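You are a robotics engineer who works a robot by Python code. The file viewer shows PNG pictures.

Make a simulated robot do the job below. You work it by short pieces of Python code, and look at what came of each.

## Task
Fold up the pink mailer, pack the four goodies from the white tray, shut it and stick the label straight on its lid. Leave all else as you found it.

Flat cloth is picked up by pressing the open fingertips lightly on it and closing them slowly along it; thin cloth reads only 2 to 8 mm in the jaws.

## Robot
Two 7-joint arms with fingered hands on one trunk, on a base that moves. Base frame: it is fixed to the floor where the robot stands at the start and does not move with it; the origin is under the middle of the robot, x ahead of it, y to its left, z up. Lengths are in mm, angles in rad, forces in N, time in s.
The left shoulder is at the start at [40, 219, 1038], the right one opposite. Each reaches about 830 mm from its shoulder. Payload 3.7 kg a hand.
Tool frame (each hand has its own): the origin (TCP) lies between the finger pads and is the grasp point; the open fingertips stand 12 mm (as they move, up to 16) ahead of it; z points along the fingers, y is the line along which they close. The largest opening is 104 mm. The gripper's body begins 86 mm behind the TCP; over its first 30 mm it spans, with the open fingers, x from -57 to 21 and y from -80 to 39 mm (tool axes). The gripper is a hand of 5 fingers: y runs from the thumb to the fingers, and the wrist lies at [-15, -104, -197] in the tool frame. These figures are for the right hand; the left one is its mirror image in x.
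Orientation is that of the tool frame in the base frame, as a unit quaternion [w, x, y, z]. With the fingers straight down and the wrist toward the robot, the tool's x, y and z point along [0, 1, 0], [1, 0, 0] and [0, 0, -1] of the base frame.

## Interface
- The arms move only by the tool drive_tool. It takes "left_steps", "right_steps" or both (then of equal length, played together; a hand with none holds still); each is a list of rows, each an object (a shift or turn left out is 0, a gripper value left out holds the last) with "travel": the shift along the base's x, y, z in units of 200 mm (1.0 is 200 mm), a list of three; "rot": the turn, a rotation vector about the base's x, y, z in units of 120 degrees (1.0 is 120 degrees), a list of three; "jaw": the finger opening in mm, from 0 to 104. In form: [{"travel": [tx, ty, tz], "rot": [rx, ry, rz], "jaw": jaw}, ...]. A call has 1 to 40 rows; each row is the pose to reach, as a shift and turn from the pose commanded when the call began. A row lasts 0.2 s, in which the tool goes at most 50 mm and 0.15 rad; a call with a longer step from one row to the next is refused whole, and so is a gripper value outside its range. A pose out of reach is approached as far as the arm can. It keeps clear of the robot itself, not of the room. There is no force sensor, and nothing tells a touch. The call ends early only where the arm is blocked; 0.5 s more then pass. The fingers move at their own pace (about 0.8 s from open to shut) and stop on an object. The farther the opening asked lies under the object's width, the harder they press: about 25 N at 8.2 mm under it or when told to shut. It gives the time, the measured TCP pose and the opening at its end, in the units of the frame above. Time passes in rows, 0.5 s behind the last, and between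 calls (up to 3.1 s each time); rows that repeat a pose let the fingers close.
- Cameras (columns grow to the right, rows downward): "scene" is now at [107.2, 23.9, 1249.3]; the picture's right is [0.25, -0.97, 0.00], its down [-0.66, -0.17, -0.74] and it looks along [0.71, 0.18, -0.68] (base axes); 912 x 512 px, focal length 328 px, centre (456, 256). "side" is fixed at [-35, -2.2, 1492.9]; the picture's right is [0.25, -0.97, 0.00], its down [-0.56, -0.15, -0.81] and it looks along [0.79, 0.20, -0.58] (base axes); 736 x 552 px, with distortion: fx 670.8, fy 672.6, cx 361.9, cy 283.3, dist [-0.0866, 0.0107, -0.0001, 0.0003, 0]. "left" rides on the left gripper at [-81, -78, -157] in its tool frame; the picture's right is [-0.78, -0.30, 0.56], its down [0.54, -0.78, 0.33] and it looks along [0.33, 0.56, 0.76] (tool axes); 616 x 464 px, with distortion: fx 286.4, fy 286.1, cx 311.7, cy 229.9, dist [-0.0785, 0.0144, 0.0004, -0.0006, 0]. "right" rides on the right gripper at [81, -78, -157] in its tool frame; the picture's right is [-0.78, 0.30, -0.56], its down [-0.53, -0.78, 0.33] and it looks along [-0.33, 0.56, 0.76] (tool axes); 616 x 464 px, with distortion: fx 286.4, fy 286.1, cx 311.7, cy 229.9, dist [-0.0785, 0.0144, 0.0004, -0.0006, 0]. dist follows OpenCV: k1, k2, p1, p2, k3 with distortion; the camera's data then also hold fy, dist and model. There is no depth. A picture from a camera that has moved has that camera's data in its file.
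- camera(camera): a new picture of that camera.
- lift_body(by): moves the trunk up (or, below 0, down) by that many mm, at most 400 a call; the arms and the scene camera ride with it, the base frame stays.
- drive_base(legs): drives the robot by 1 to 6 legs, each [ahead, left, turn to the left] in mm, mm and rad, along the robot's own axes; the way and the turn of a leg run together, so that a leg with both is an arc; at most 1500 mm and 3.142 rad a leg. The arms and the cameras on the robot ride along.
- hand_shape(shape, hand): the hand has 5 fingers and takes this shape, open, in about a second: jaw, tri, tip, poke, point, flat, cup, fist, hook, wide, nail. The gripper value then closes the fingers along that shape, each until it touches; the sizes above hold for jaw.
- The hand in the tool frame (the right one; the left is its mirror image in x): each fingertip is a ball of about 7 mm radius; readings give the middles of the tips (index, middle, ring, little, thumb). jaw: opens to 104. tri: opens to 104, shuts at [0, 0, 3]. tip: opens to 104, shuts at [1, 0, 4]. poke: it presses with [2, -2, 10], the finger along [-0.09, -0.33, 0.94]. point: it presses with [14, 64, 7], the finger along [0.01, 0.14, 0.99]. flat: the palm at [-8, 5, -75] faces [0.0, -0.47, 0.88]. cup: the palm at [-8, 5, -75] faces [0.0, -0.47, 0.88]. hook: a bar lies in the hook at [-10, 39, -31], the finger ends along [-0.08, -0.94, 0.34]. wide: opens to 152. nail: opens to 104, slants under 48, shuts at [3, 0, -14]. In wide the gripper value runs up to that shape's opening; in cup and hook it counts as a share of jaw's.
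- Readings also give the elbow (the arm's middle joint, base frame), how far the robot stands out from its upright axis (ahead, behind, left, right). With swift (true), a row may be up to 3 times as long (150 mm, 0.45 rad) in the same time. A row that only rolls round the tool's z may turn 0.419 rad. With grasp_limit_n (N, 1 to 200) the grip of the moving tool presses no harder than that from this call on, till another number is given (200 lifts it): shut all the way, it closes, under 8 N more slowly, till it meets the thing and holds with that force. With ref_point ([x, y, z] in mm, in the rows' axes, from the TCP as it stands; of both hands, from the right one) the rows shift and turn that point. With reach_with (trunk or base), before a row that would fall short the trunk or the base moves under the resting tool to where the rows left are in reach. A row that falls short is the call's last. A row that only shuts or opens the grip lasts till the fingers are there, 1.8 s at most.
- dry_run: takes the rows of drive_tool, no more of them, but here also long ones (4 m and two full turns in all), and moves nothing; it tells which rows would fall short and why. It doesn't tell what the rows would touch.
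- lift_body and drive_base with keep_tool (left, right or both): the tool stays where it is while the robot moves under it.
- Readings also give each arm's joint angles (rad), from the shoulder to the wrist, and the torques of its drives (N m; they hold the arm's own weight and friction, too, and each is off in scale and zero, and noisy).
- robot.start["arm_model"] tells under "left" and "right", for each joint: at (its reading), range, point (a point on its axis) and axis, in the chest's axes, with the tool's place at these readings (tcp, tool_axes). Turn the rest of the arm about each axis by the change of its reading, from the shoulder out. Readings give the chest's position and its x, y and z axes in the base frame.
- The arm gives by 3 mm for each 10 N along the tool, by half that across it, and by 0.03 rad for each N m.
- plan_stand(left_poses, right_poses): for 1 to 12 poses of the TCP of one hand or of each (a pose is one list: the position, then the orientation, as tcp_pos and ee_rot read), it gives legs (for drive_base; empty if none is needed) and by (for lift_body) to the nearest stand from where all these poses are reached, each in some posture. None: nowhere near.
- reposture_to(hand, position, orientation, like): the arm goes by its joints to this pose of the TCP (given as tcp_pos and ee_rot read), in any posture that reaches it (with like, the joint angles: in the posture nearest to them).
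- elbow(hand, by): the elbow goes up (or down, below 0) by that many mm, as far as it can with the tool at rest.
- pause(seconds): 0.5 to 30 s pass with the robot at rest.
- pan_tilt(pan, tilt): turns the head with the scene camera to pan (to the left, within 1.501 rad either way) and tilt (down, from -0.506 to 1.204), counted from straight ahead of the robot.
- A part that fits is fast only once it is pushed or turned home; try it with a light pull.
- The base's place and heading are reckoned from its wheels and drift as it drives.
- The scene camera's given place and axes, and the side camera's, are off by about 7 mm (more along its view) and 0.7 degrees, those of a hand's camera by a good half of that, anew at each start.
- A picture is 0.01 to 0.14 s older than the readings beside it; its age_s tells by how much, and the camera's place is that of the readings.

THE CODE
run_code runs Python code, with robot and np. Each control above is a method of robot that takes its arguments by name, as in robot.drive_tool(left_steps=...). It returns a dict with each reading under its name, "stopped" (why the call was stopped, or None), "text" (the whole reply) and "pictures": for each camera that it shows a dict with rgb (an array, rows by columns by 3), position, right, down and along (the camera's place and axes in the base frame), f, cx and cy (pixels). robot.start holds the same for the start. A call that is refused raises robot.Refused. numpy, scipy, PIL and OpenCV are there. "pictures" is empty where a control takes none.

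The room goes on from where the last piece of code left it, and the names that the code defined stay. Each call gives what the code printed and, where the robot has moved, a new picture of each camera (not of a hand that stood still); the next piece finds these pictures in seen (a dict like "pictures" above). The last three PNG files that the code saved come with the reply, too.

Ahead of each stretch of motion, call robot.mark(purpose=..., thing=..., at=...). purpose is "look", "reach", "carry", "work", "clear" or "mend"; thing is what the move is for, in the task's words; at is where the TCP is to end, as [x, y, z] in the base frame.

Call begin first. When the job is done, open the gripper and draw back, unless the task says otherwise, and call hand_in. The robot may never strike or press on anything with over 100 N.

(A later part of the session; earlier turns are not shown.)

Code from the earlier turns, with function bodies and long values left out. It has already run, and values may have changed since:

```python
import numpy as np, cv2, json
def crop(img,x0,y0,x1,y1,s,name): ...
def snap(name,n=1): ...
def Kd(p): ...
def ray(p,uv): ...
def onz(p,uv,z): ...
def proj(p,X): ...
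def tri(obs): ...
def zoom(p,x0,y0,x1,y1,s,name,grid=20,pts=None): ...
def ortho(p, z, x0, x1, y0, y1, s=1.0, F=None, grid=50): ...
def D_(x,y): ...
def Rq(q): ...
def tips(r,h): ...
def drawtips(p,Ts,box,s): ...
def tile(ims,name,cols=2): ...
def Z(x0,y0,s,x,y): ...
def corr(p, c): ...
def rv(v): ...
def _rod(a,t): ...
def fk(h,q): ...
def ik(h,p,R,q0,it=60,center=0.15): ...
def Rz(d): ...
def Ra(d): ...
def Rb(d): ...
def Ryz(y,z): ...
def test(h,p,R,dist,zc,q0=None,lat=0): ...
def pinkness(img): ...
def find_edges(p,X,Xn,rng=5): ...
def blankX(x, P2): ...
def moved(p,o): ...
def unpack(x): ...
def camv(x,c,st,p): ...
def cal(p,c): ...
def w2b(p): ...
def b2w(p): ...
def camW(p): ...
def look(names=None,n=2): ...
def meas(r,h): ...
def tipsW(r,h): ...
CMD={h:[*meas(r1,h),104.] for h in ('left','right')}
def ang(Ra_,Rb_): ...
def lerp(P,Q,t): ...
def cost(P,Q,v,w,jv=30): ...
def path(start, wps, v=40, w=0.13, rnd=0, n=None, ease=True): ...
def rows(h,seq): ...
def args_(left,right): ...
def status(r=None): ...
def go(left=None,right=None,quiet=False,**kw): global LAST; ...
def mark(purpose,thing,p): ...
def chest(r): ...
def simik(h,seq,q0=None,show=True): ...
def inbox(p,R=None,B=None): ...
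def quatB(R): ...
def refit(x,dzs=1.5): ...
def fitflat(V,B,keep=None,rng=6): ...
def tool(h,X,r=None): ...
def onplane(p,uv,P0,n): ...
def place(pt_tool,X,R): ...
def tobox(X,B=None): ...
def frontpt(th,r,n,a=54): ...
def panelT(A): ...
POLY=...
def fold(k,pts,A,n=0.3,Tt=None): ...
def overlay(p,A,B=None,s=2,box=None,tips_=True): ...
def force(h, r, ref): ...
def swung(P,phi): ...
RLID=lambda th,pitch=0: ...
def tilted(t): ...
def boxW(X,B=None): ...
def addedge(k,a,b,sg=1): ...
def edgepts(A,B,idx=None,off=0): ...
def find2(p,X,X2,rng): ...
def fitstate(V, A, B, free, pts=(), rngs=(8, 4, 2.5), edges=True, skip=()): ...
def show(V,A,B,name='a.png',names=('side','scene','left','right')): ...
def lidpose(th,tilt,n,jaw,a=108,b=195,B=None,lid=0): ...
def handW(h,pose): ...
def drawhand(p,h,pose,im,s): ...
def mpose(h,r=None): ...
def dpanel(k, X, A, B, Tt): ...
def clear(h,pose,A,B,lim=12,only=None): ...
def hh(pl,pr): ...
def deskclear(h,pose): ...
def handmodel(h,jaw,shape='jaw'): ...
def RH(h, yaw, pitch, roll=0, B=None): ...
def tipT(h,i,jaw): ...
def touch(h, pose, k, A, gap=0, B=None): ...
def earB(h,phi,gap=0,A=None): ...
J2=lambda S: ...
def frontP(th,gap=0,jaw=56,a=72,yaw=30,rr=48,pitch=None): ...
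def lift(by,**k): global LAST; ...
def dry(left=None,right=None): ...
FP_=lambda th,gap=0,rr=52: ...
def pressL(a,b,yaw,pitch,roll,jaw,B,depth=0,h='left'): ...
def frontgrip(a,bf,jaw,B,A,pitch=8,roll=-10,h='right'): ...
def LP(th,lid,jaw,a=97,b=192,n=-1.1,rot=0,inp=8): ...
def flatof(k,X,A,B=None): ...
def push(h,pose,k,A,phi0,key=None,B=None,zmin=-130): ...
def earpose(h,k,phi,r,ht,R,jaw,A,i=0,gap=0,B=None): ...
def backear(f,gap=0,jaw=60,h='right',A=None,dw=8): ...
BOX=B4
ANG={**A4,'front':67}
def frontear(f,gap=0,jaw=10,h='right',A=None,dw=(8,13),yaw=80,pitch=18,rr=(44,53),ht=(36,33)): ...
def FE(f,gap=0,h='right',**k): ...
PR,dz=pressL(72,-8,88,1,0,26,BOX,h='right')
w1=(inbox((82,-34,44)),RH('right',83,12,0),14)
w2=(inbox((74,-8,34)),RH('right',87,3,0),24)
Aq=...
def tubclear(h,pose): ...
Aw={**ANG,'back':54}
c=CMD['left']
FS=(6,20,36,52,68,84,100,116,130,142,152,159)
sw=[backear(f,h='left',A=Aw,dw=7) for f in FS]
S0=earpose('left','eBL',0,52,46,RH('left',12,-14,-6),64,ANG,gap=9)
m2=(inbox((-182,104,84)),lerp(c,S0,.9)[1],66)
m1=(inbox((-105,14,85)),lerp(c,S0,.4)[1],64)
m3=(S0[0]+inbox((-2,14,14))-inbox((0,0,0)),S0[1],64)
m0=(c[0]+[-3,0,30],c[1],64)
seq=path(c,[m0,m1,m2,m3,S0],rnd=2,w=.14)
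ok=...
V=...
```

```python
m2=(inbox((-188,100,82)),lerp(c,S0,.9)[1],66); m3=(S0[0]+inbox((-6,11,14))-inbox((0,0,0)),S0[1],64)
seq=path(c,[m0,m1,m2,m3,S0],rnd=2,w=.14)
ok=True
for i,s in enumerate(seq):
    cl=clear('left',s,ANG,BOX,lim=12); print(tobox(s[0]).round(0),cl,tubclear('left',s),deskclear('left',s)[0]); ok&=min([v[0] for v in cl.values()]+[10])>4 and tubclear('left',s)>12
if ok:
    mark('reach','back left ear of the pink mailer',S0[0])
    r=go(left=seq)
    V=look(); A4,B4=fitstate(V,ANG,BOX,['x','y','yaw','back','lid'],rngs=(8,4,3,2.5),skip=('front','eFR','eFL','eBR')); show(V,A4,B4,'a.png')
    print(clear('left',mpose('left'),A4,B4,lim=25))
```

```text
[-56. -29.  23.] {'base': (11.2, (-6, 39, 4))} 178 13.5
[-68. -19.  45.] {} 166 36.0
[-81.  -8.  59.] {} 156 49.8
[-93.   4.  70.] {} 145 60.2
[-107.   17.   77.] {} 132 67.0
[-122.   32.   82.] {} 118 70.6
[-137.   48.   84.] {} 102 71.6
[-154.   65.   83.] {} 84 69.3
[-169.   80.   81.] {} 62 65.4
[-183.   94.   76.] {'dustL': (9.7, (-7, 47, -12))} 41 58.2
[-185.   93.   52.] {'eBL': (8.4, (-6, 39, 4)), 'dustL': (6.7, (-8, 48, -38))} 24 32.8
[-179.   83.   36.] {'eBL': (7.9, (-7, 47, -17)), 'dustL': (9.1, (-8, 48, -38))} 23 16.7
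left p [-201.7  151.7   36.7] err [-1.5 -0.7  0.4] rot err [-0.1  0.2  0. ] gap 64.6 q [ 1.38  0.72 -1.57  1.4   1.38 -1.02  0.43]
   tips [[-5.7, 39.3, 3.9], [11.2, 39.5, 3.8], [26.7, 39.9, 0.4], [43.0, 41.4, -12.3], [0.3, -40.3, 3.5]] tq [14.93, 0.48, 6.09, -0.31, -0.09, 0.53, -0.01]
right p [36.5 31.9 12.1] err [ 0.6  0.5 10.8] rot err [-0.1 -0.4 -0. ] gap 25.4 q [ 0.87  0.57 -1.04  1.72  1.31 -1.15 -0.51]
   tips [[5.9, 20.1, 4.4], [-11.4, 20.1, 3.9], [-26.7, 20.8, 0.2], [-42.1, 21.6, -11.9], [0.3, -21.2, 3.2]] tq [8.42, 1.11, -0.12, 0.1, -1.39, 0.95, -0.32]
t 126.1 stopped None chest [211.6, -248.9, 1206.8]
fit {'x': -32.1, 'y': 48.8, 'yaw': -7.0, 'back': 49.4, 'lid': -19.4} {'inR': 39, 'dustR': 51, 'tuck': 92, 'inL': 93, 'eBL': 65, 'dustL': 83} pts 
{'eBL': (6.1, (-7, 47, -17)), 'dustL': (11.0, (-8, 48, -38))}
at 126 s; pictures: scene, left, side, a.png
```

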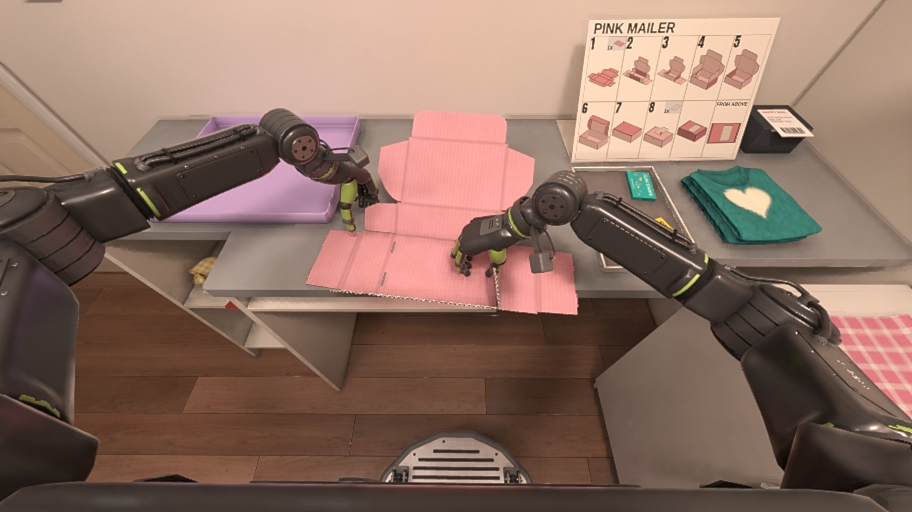

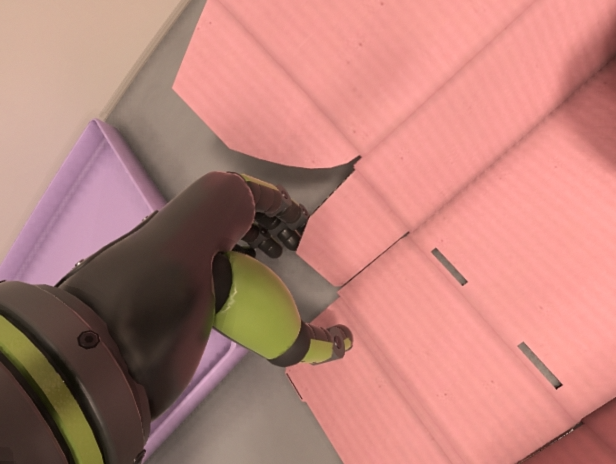

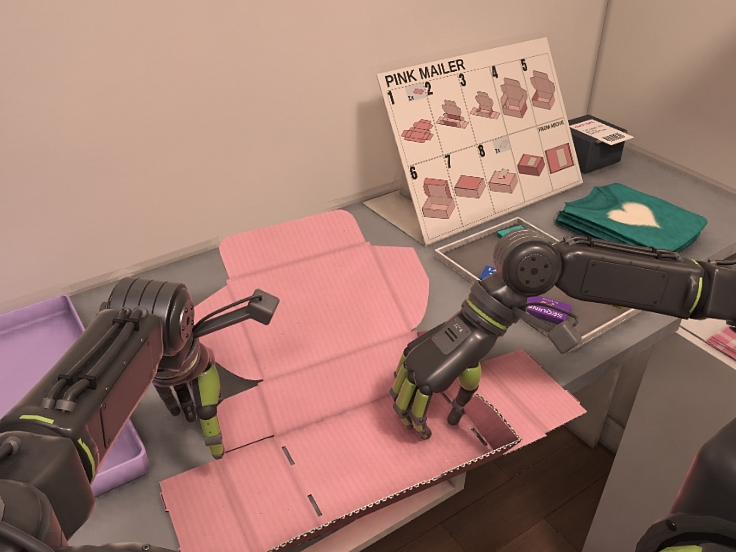

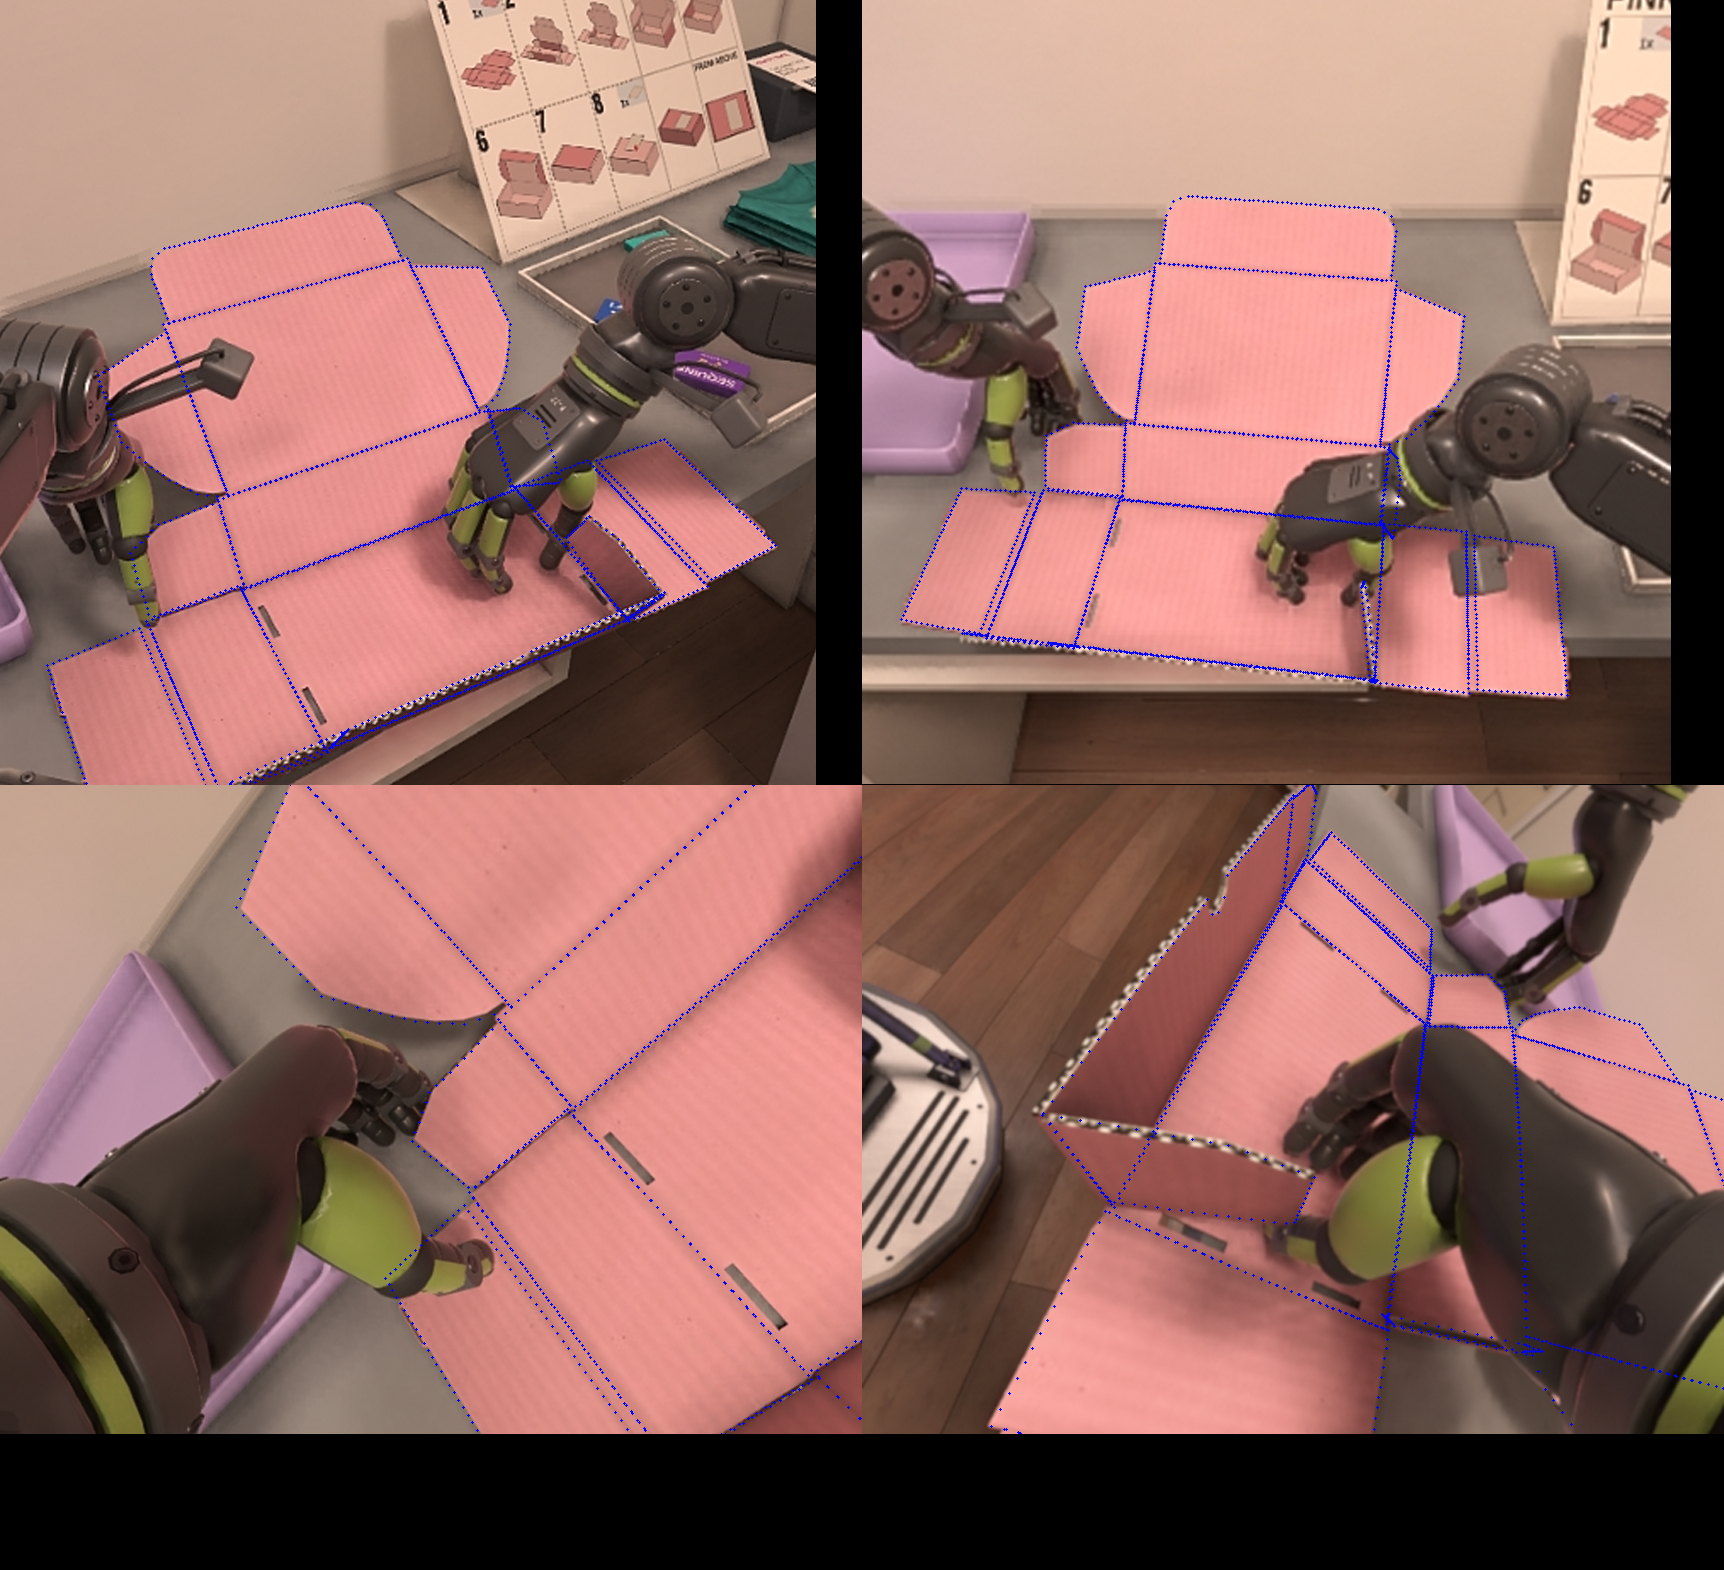

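```python
BOX=B4; ANG.update(back=A4['back'],lid=A4['lid'])
def BL(f,wall):
    R=RH('left',np.interp(f,[0,90,166],[12,8,0]),np.interp(f,[0,90,166],[-12,2,14]),np.interp(f,[0,50,110,166],[-6,-11,-8,2]))
    return earpose('left','eBL',f,np.interp(f,[0,90,166],[50,48,54]),np.interp(f,[0,90,166],[44,31,33]),R,60,{**ANG,'back':wall})
FS=(4,18,34,50,67,84,100,116,131,145,157,166,171,171,157,139,121,105)
WS=np.interp(FS,[0,30,90,170],[51,53,51,46])
sw=[BL(f,w) for f,w in zip(FS,WS)]
for f,w,P in zip(FS,WS,sw):
    A={**ANG,'back':w}; res=push('left',P,'eBL',A,max(0,f-5)); print(f,tobox(P[0]).round(0),res,clear('left',P,{**A,'eBL':res[0]},BOX,lim=12,only=[k for k in POLY if k!='eBL']),round(hh(P,mpose('right'))),tubclear('left',P))
sw=sw[:13]+sw[14:]
E=sw[-1]; sw+=[(inbox((-140,14,62)),RH('left',14,4,-8),56),(inbox((-148,8,78)),RH('left',22,4,-8),50)]
mark('work','back left ear of the pink mailer',sw[12][0])
r=go(left=[(p+[1,0,-1],R,j) for p,R,j in sw])
V=look(); A4,B4=fitstate(V,{**ANG,'eBL':85},BOX,['x','y','yaw','back','lid'],rngs=(8,4,3,2.5),skip=('front','eFR','eFL','eBR','eBL')); show(V,A4,B4,'a.png')
print(clear('left',mpose('left'),A4,B4,lim=25))
```

```text
4 [-177.   72.   41.] (np.float64(7.0), 0.7, (-7, 46, -17), array([-160.,  140.,  -10.])) {} 184 24
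18 [-177.   60.   46.] (np.float64(22.0), 0.7, (-7, 46, -17), array([-161.,  138.,  -11.])) {} 190 23
34 [-172.   47.   50.] (np.float64(38.0), 0.5, (-7, 46, -17), array([-162.,  136.,  -11.])) {} 181 26
50 [-164.   37.   54.] (np.float64(53.0), 0.0, (-7, 46, -22), array([-166.,  138.,   -9.])) {} 170 34
67 [-152.   28.   56.] (np.float64(70.0), 0.4, (-7, 46, -22), array([-168.,  135.,  -10.])) {} 157 48
84 [-139.   22.   56.] (np.float64(85.0), 0.0, (-7, 46, -17), array([-167.,  128.,  -10.])) {} 143 63
100 [-124.   20.   56.] (np.float64(100.0), 0.3, (-6, 37, 4), array([-161.,  105.,   -9.])) {} 129 78
116 [-109.   22.   55.] (np.float64(116.0), 0.3, (-6, 37, 4), array([-163.,  106.,   -9.])) {} 117 92
131 [-94.  26.  51.] (np.float64(131.0), 0.3, (-6, 37, 4), array([-164.,  106.,   -9.])) {} 104 105
145 [-83.  32.  45.] (np.float64(145.0), 0.3, (-6, 37, 4), array([-165.,  106.,   -9.])) {} 91 115
157 [-74.  39.  39.] (np.float64(157.0), 0.3, (-6, 37, 4), array([-166.,  107.,   -9.])) {} 79 123
166 [-68.  45.  33.] (np.float64(166.0), 0.3, (-6, 37, 4), array([-166.,  107.,   -9.])) {} 64 128
171 [-67.  48.  30.] (np.float64(171.0), 0.3, (-6, 37, 4), array([-166.,  107.,   -9.])) {'base': (10.5, (0, -37, 3)), 'back': (8.9, (-6, 37, 4))} 59 129
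171 [-67.  48.  30.] (np.float64(171.0), 0.3, (-6, 37, 4), array([-166.,  107.,   -9.])) {'base': (10.5, (0, -37, 3)), 'back': (8.9, (-6, 37, 4))} 59 129
157 [-74.  39.  39.] (np.float64(157.0), 0.3, (-6, 37, 4), array([-166.,  107.,   -9.])) {} 79 123
139 [-87.  29.  48.] (np.float64(139.0), 0.3, (-6, 37, 4), array([-164.,  106.,   -9.])) {} 96 111
121 [-104.   23.   54.] (np.float64(121.0), 0.3, (-6, 37, 4), array([-163.,  106.,   -9.])) {} 113 96
105 [-119.   20.   56.] (np.float64(105.0), 0.3, (-6, 37, 4), array([-162.,  105.,   -9.])) {} 125 82
left p [-178.5   74.2   77.7] err [-1.5 -0.5  0.7] rot err [ 0. -0. -0.] gap 49.5 q [ 1.36  1.05 -1.59  1.95  1.15 -0.72  0.58]
   tips [[-6.4, 30.6, 4.1], [11.1, 31.6, 3.5], [26.7, 32.6, 0.1], [41.6, 35.1, -12.0], [-0.3, -31.9, 2.7]] tq [10.95, 0.18, 6.74, 0.39, -0.3, 0.67, 0.05]
right p [36.6 32.7 12.2] err [ 0.7  1.3 10.9] rot err [-0.  -0.3 -0. ] gap 26.2 q [ 0.86  0.57 -1.05  1.71  1.31 -1.14 -0.52]
   tips [[5.9, 20.1, 4.4], [-11.4, 20.1, 3.9], [-26.7, 20.8, 0.2], [-42.1, 21.6, -11.9], [0.3, -21.2, 3.2]] tq [8.11, 1.05, -0.4, 0.25, -1.07, 0.52, -0.26]
t 130.5 stopped None chest [211.4, -249.8, 1209.8]
fit {'x': -32.3, 'y': 48.9, 'yaw': -6.9, 'back': 50.2, 'lid': -20.2} {'inR': 37, 'dustR': 52, 'tuck': 113, 'inL': 83, 'dustL': 85} pts 
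{'eBL': (7.3, (-6, 38, -5))}
at 131 s; pictures: scene, left, side, a.png
```

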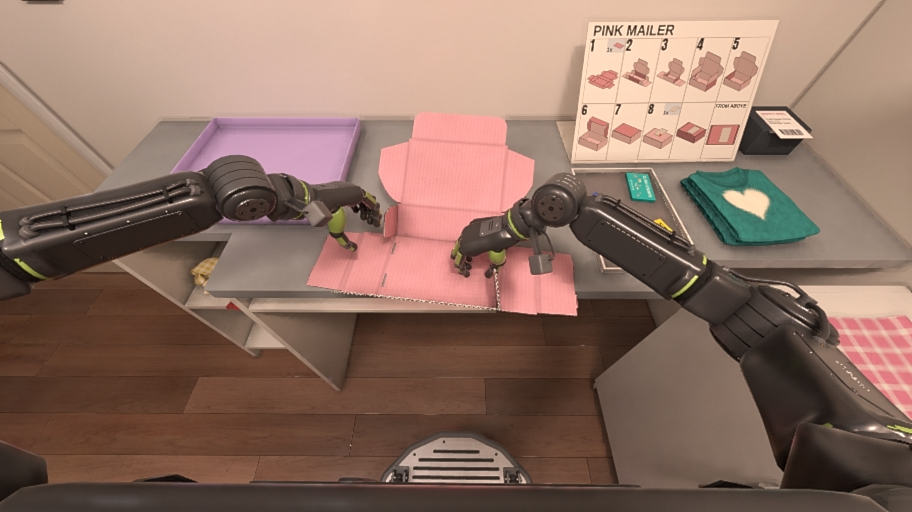

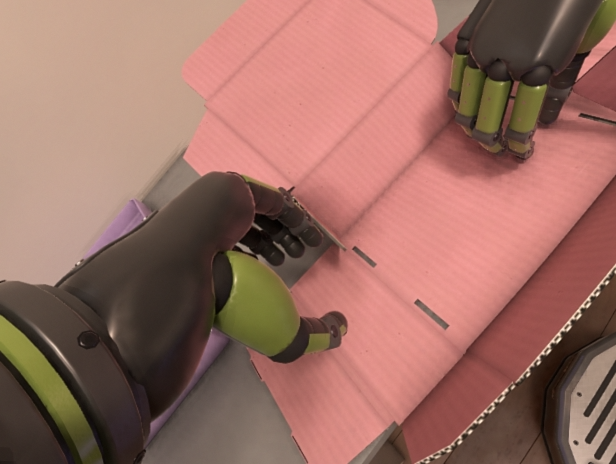

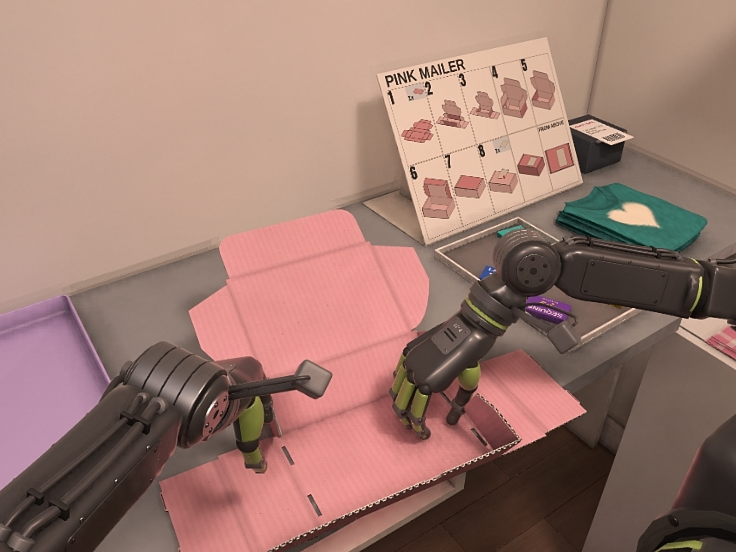

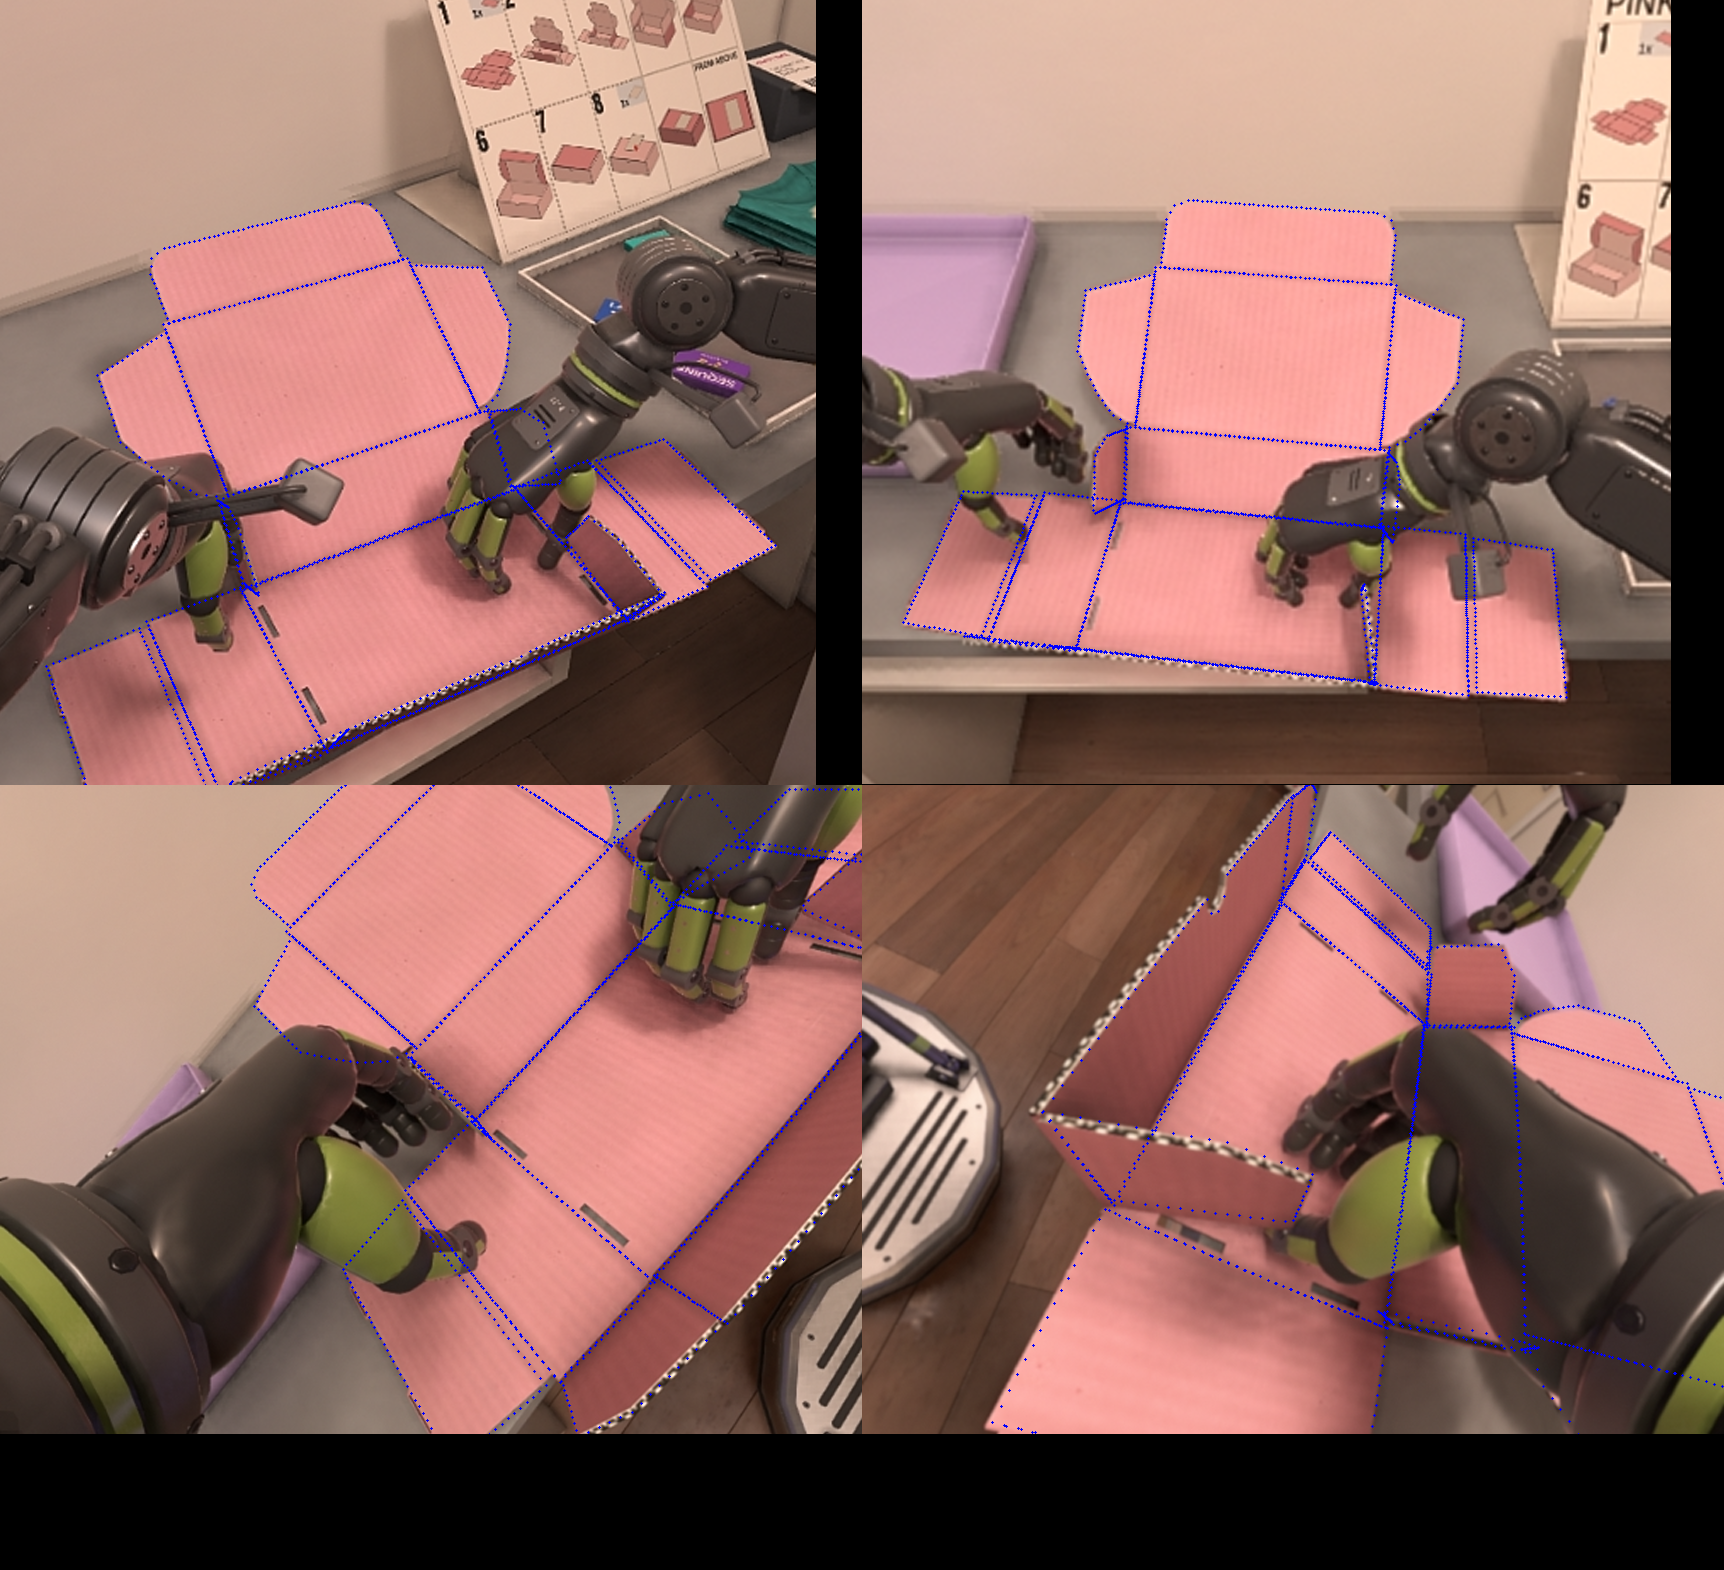

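```python
BOX=B4; ANG.update(back=A4['back'],lid=A4['lid'])
Aq,_=fitstate(V,{**ANG,'eBL':86},BOX,['eBL'],pts=[('left','eBL',(-182,78.5),(346,250)),('scene','eBL',(-182,78.5),(384,239.5)),('right','eBL',(-182,78.5),(407,114))],edges=False); ANG['eBL']=Aq['eBL']
def eargrip(wall,phi,rel,jaw,r=57,ht=14,back=0,pitch=0,k='eBL',B=None):
    B=B or BOX; A={**ANG,'back':wall,k:phi}; sa=-1 if k[2]=='L' else 1
    P=boxW(fold(k,[(sa*(112.5+r),74+ht),(sa*(113.5+r),74+ht),(sa*(112.5+r),75+ht)],A,n=-1.1),B)
    er=P[1]-P[0]; er/=np.linalg.norm(er); eh=P[2]-P[0]; eh/=np.linalg.norm(eh); n=boxW(fold(k,(sa*(112.5+r),74+ht),A,n=-.1),B)[0]-P[0]
    z=-(eh*np.cos(np.radians(rel))+er*np.sin(np.radians(rel))); R=Ryz(n,z)@rv(np.array([-np.radians(pitch),0,0]))
    return (P[0]-R[:,2]*back,R,jaw)
G=eargrip(50.2,ANG['eBL'],30,34); Gu=eargrip(50.2,ANG['eBL'],30,44,back=52)
c=CMD['left']; m1=(inbox((-140,18,100)),lerp(c,Gu,.45)[1],46)
seq=path(c,[m1,Gu,(*G,25)],rnd=1,w=.14)
for s in seq: print(tobox(s[0]).round(0),clear('left',s,ANG,BOX,lim=14),round(hh(s,mpose('right'))))
st=[(54,87,29),(61,90,27),(68,95,24),(75,101,21),(81,106,18),(85,109,16),(87,110,15)]
dn=[eargrip(w,f,rel,0) for w,f,rel in st]
for (w,f,rel),s in zip(st,dn): print(w,tobox(s[0]).round(0),clear('left',(s[0],s[1],2),{**ANG,'back':w,'eBL':f,'lid':-16},BOX,lim=14),round(hh(s,mpose('right'))),clear('right',mpose('right'),{**ANG,'back':w,'eBL':f,'lid':-16},BOX,lim=14,only=['back','lid','eBR','dustR']))
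print([tobox(dn[-1][0]+dn[-1][1]@tipT('left',i,2)).round(0) for i in range(5)])
o=simik('left',seq+dn); dry(left=seq+dn)
```

```text
fit {'eBL': 84.6} {} pts [ 3.6  3.8 -0.8 -1.1 -2.3  1.1]
[-146.    9.   80.] {'eBL': (5.4, (-6, 31, 4))} 139
[-144.   12.   85.] {'eBL': (5.4, (11, 40, -3))} 135
[-143.   14.   91.] {'eBL': (4.0, (11, 35, 0))} 132
[-141.   17.   95.] {'eBL': (4.3, (11, 31, 4))} 130
[-138.   21.   97.] {'eBL': (4.5, (11, 31, 4))} 126
[-135.   26.   99.] {'eBL': (7.3, (11, 29, 4))} 124
[-132.   32.   99.] {'eBL': (9.3, (27, 29, 0))} 120
[-128.   37.   99.] {'eBL': (13.6, (27, 29, 0))} 116
[-124.   43.   94.] {} 111
[-121.   46.   82.] {} 103
[-119.   42.   58.] {} 94
[-119.   40.   47.] {} 91
54 [-116.   36.   44.] {'eBL': (-1.6, (11, 7, 4))} 93 {}
61 [-113.   31.   39.] {'eBL': (-1.6, (27, 7, 0))} 87 {}
68 [-108.   27.   34.] {'back': (13.8, (43, 9, -12)), 'eBL': (-1.6, (27, 7, 0))} 80 {}
75 [-103.   24.   27.] {'back': (11.2, (43, 9, -12)), 'lid': (13.8, (45, 20, -36)), 'eBL': (-1.6, (-6, 7, 4))} 73 {'eBR': (13.0, (0, -40, -31))}
81 [-98.  22.  22.] {'base': (9.1, (-6, 7, 4)), 'back': (7.9, (44, 18, -26)), 'lid': (9.3, (45, 20, -36)), 'eBL': (-1.6, (27, 7, 0))} 67 {'eBR': (9.6, (-2, -46, -51))}
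85 [-95.  22.  18.] {'base': (5.3, (-6, 7, 4)), 'back': (5.4, (44, 18, -26)), 'lid': (6.2, (45, 21, -41)), 'eBL': (-1.6, (-6, 7, 4)), 'outL': (12.7, (0, -7, 3))} 64 {'eBR': (6.4, (-1, -45, -46))}
87 [-94.  21.  16.] {'base': (3.4, (-6, 7, 4)), 'back': (4.4, (44, 18, -26)), 'lid': (4.8, (45, 21, -41)), 'eBL': (-1.6, (27, 7, 0)), 'outL': (12.0, (0, -7, 3))} 63 {'eBR': (5.1, (-1, -45, -46))}
[array([-85.,  19.,  11.]), array([-90.,  35.,  14.]), array([-95.,  49.,  22.]), array([-98.,  62.,  37.]), array([-102.,   19.,   13.])]
left max err 0.0 0.000 min margin 0.45 at row 9 [ 1.27  0.5  -1.22  0.99  1.97 -1.55 -1.27] end [ 1.    0.77 -1.23  1.74  1.3  -0.91 -0.57]
19 rows: every row is in reach
at 131 s; pictures: scene, side
```

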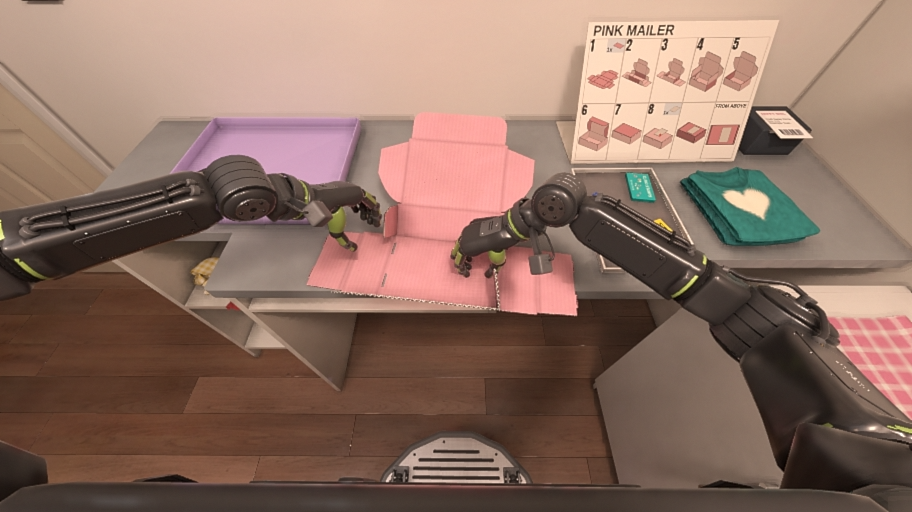

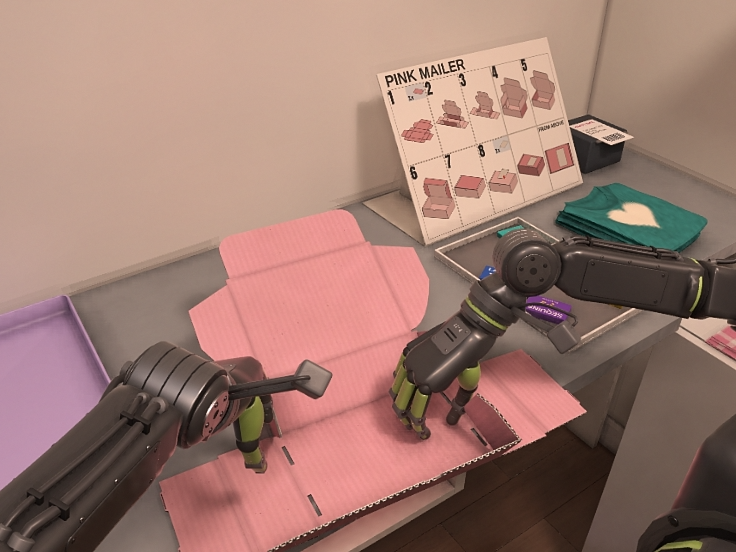

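```python
G=eargrip(50.2,85.5,30,30,ht=13); Gu=eargrip(50.2,85.5,30,44,back=54,ht=13)
m1=(inbox((-143,14,106)),lerp(c,Gu,.4)[1],46)
seq=path(c,[m1,Gu,(*G,25)],rnd=1,w=.14)
print([min([v[0] for v in clear('left',s,ANG,BOX,lim=14).values()]+[14]) for s in seq])
mark('reach','back left ear of the pink mailer, to hold the back wall up',G[0])
r=go(left=seq)
V=look(); show(V,ANG,BOX,'a.png'); print([flatof('eBL',t,ANG).round(1) for t in tipsW(r,'left')])
```

```text
[6.5, 8.3, 9.9, 9.5, 10.2, 11.0, 12.3, 14, 14, 14, 13.7, 13.8]
left p [-143.4  100.5   47. ] err [ 1.3 -1.2  1.1] rot err [-0.1 -0.2 -0. ] gap 27.5 q [ 1.33  0.54 -1.48  1.03  2.13 -1.4  -1.32]
   tips [[-5.5, 19.9, 3.4], [11.4, 22.8, 3.6], [26.7, 22.9, -0.3], [42.8, 23.6, -12.4], [0.8, -17.7, 2.4]] tq [16.3, 0.82, 5.37, 0.51, 0.69, 0.02, 0.12]
right p [36.4 33.  12.1] err [ 0.5  1.6 10.8] rot err [ 0.1 -0.1 -0. ] gap 26.9 q [ 0.87  0.57 -1.04  1.72  1.31 -1.14 -0.51]
   tips [[5.9, 20.1, 4.4], [-11.4, 20.1, 3.9], [-26.7, 20.8, 0.2], [-42.1, 21.6, -11.9], [0.3, -21.2, 3.2]] tq [7.3, 3.23, -0.28, 0.58, -0.97, 0.21, -0.22]
t 133.4 stopped None chest [212.8, -248.8, 1205.0]
[array([-173.7,   81.6,   21.3]), array([-158.9,   89.8,   24. ]), array([-147.7,  100.8,   23.9]), array([-139.8,  119.2,   24.4]), array([-169.2,   85.5,  -16.4])]
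at 133 s; pictures: scene, left, side, a.png
```

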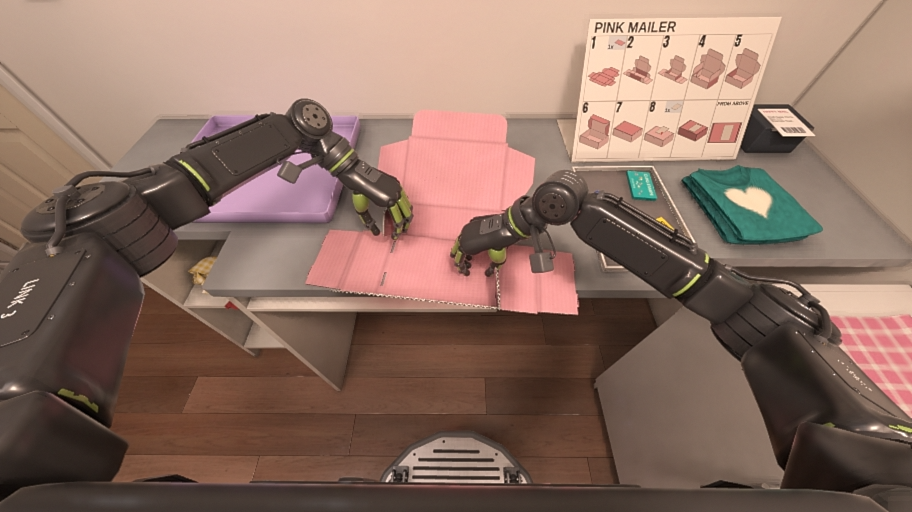

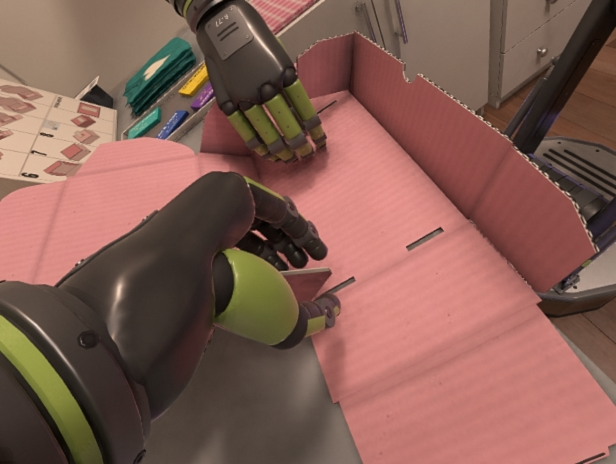

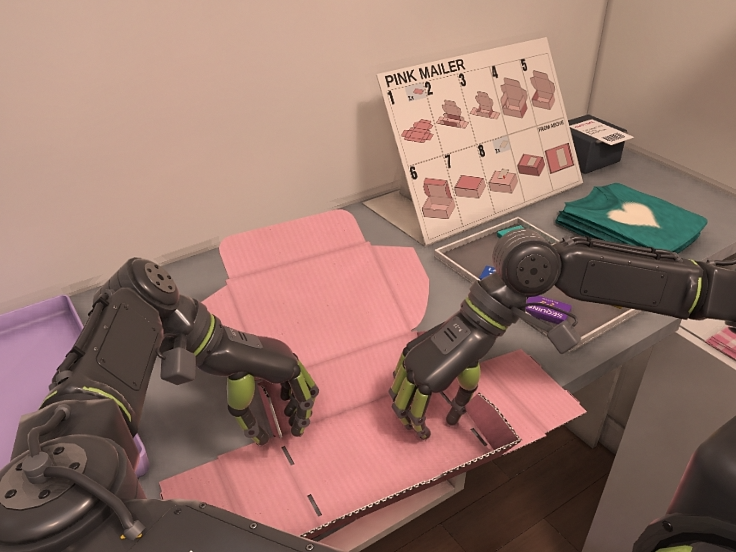

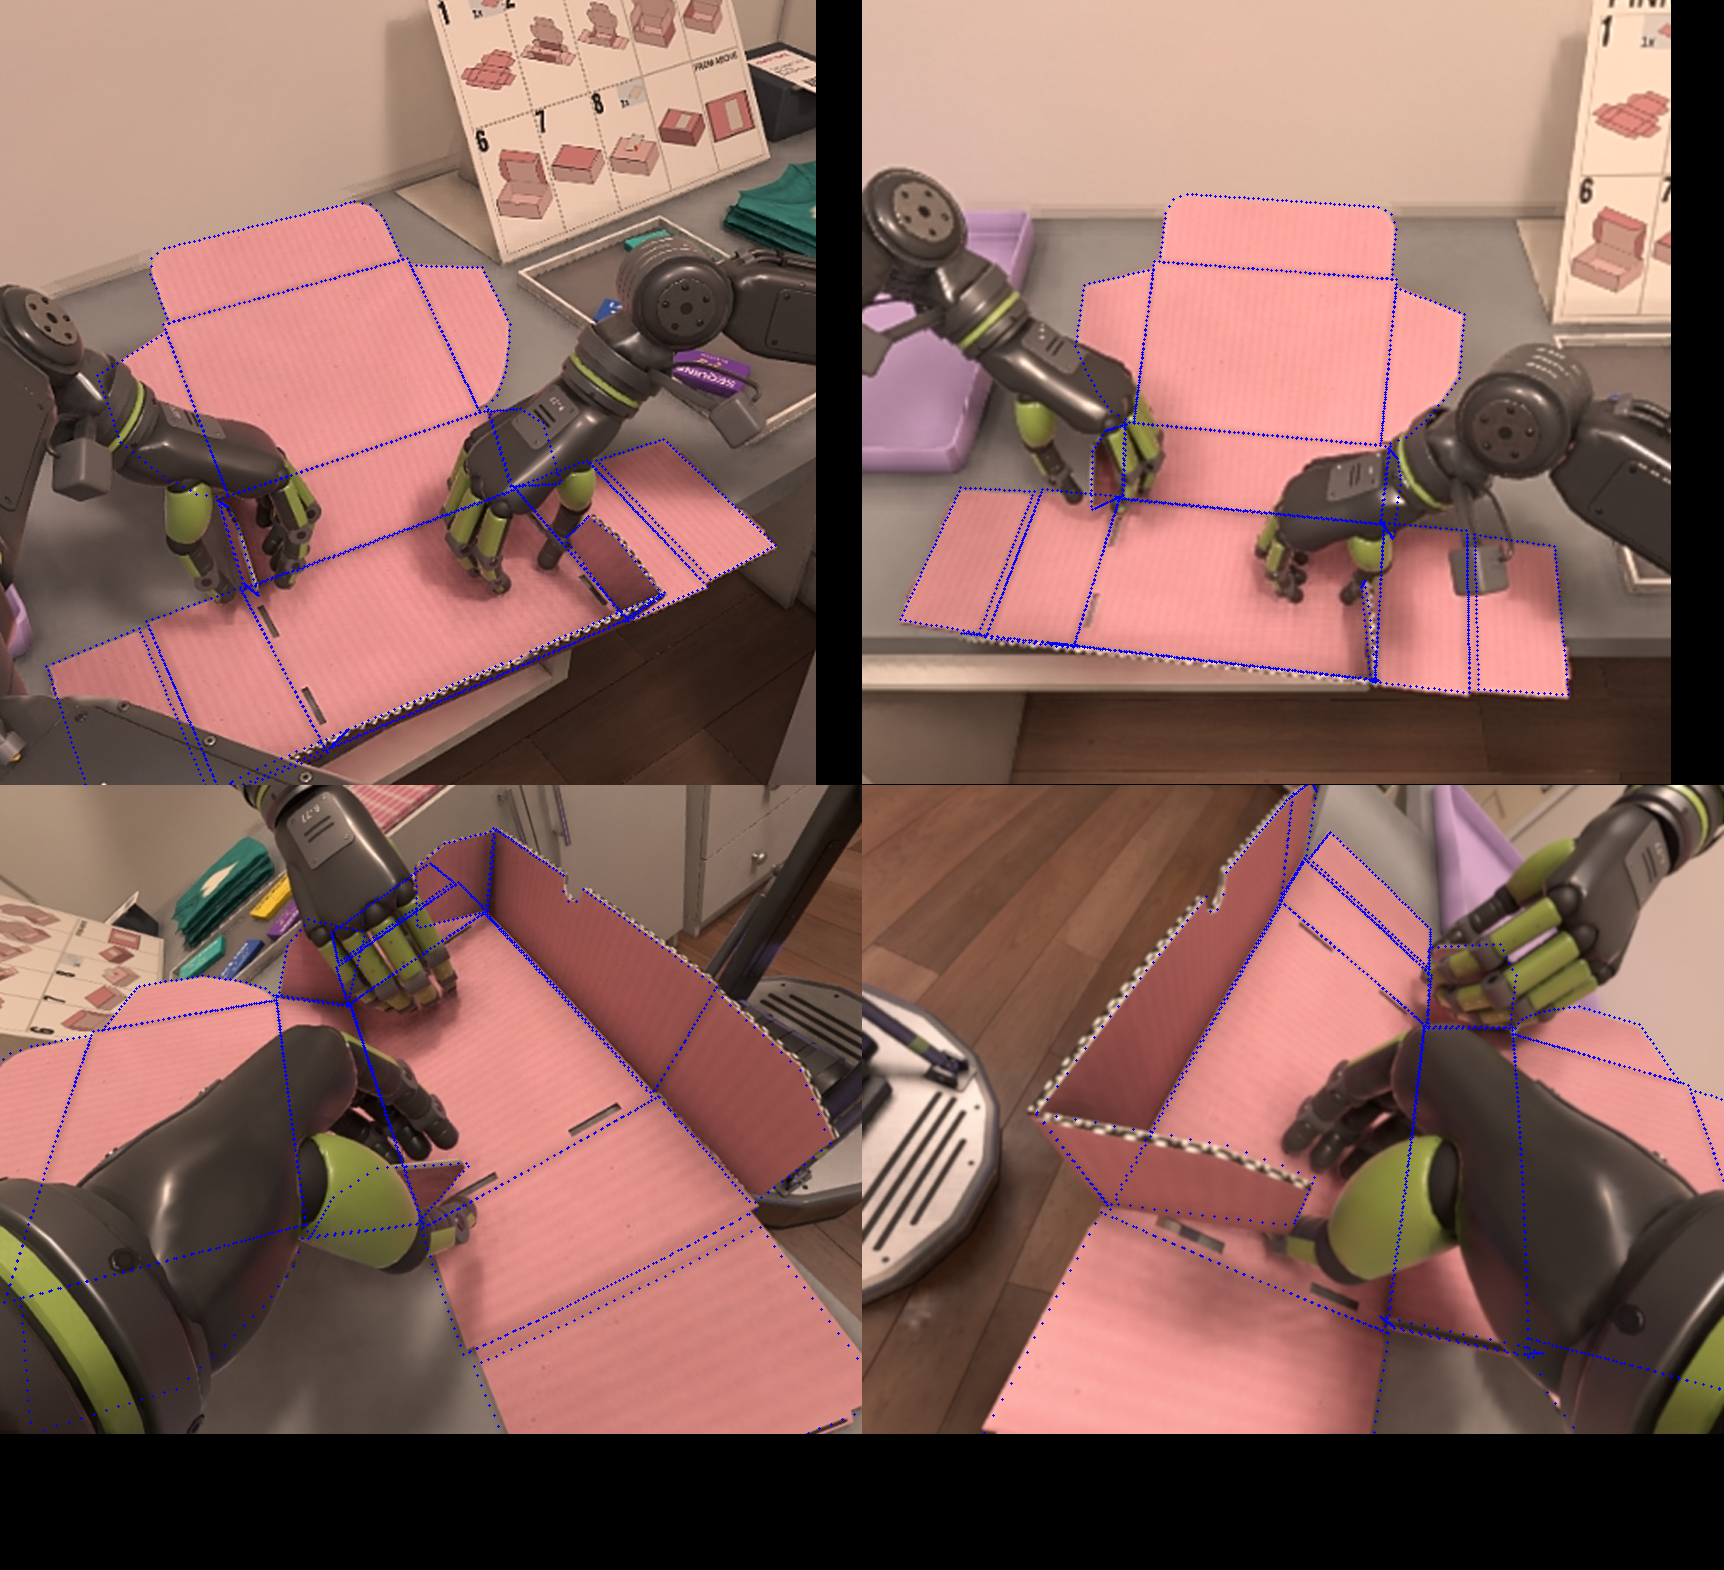

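```python
st=[(54,87,29),(61,90,27),(68,95,24),(75,101,21),(81,106,18),(86,108,16),(89.5,109,15)]
dn=[eargrip(w,f,rel,0,ht=13,r=57.5) for w,f,rel in st]
E=dn[-1]; dn+=[(E[0]+[0,0,-6],E[1],0),(E[0]+[0,0,-10],E[1],0)]
print(E[0],[tobox(E[0]+E[1]@tipT('left',i,2)).round(0) for i in range(5)])
mark('work','back left ear of the pink mailer, to hold the back wall up',E[0])
r=go(left=[(CMD['left'][0],CMD['left'][1],0)]+dn)
V=look(); A4,B4=fitstate(V,{**ANG,'back':89,'lid':-16,'eBL':109},BOX,['x','y','yaw','back','lid'],rngs=(12,8,4,3,2.5),skip=('front','eFR','eFL','eBR','eBL')); show(V,A4,B4,'a.png')
print([tobox(t,B4).round(1) for t in tipsW(r,'left')]); print([flatof('eBL',t,A4,B4).round(1) for t in tipsW(r,'left')])
```

```text
[-123.82267129   79.91287262   12.84244948] [array([-86.,  18.,   7.]), array([-91.,  33.,  12.]), array([-96.,  47.,  20.]), array([-98.,  60.,  35.]), array([-102.,   18.,   10.])]
left p [-120.7   77.8   14.3] err [ 3.1 -2.1 11.5] rot err [ 0.7 -0.7 -0.5] gap 0.0 q [ 1.28  0.82 -1.64  1.77  1.37 -0.64 -0.5 ]
   tips [[-5.9, 3.4, 3.9], [9.5, 4.0, 1.3], [27.4, 4.1, 0.3], [42.9, 5.3, -12.1], [1.0, -7.6, 2.1]] tq [6.23, 1.78, 0.2, -2.16, -0.23, -1.12, 0.09]
right p [36.2 32.7 11.9] err [ 0.2  1.3 10.6] rot err [ 0.2 -0.  -0. ] gap 25.8 q [ 0.86  0.57 -1.04  1.71  1.31 -1.13 -0.52]
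   tips [[5.9, 20.1, 4.4], [-11.4, 20.1, 3.9], [-26.7, 20.8, 0.2], [-42.1, 21.6, -11.9], [-1.6, -20.5, 3.3]] tq [8.24, 2.38, -0.39, 0.66, -0.76, -0.02, -0.11]
t 136.8 stopped None chest [210.9, -251.6, 1209.5]
fit {'x': -32.3, 'y': 47.6, 'yaw': -6.7, 'back': 83.5, 'lid': -14.9} {'inR': 40, 'dustR': 71, 'tuck': 91, 'inL': 58, 'dustL': 64} pts 
[array([-86.6,  16.4,   9. ]), array([-90.5,  30.1,  15.6]), array([-95.8,  46.2,  21.2]), array([-98.5,  57.7,  37.2]), array([-99. ,  18.8,  12.4])]
[array([-176.3,   77.1,    5.2]), array([-162.9,   85.1,    5.7]), array([-146.7,   92.5,    5.7]), array([-136.8,  109.6,    6.3]), array([-170.3,   80.8,   -5.9])]
at 137 s; pictures: scene, left, side, a.png
```

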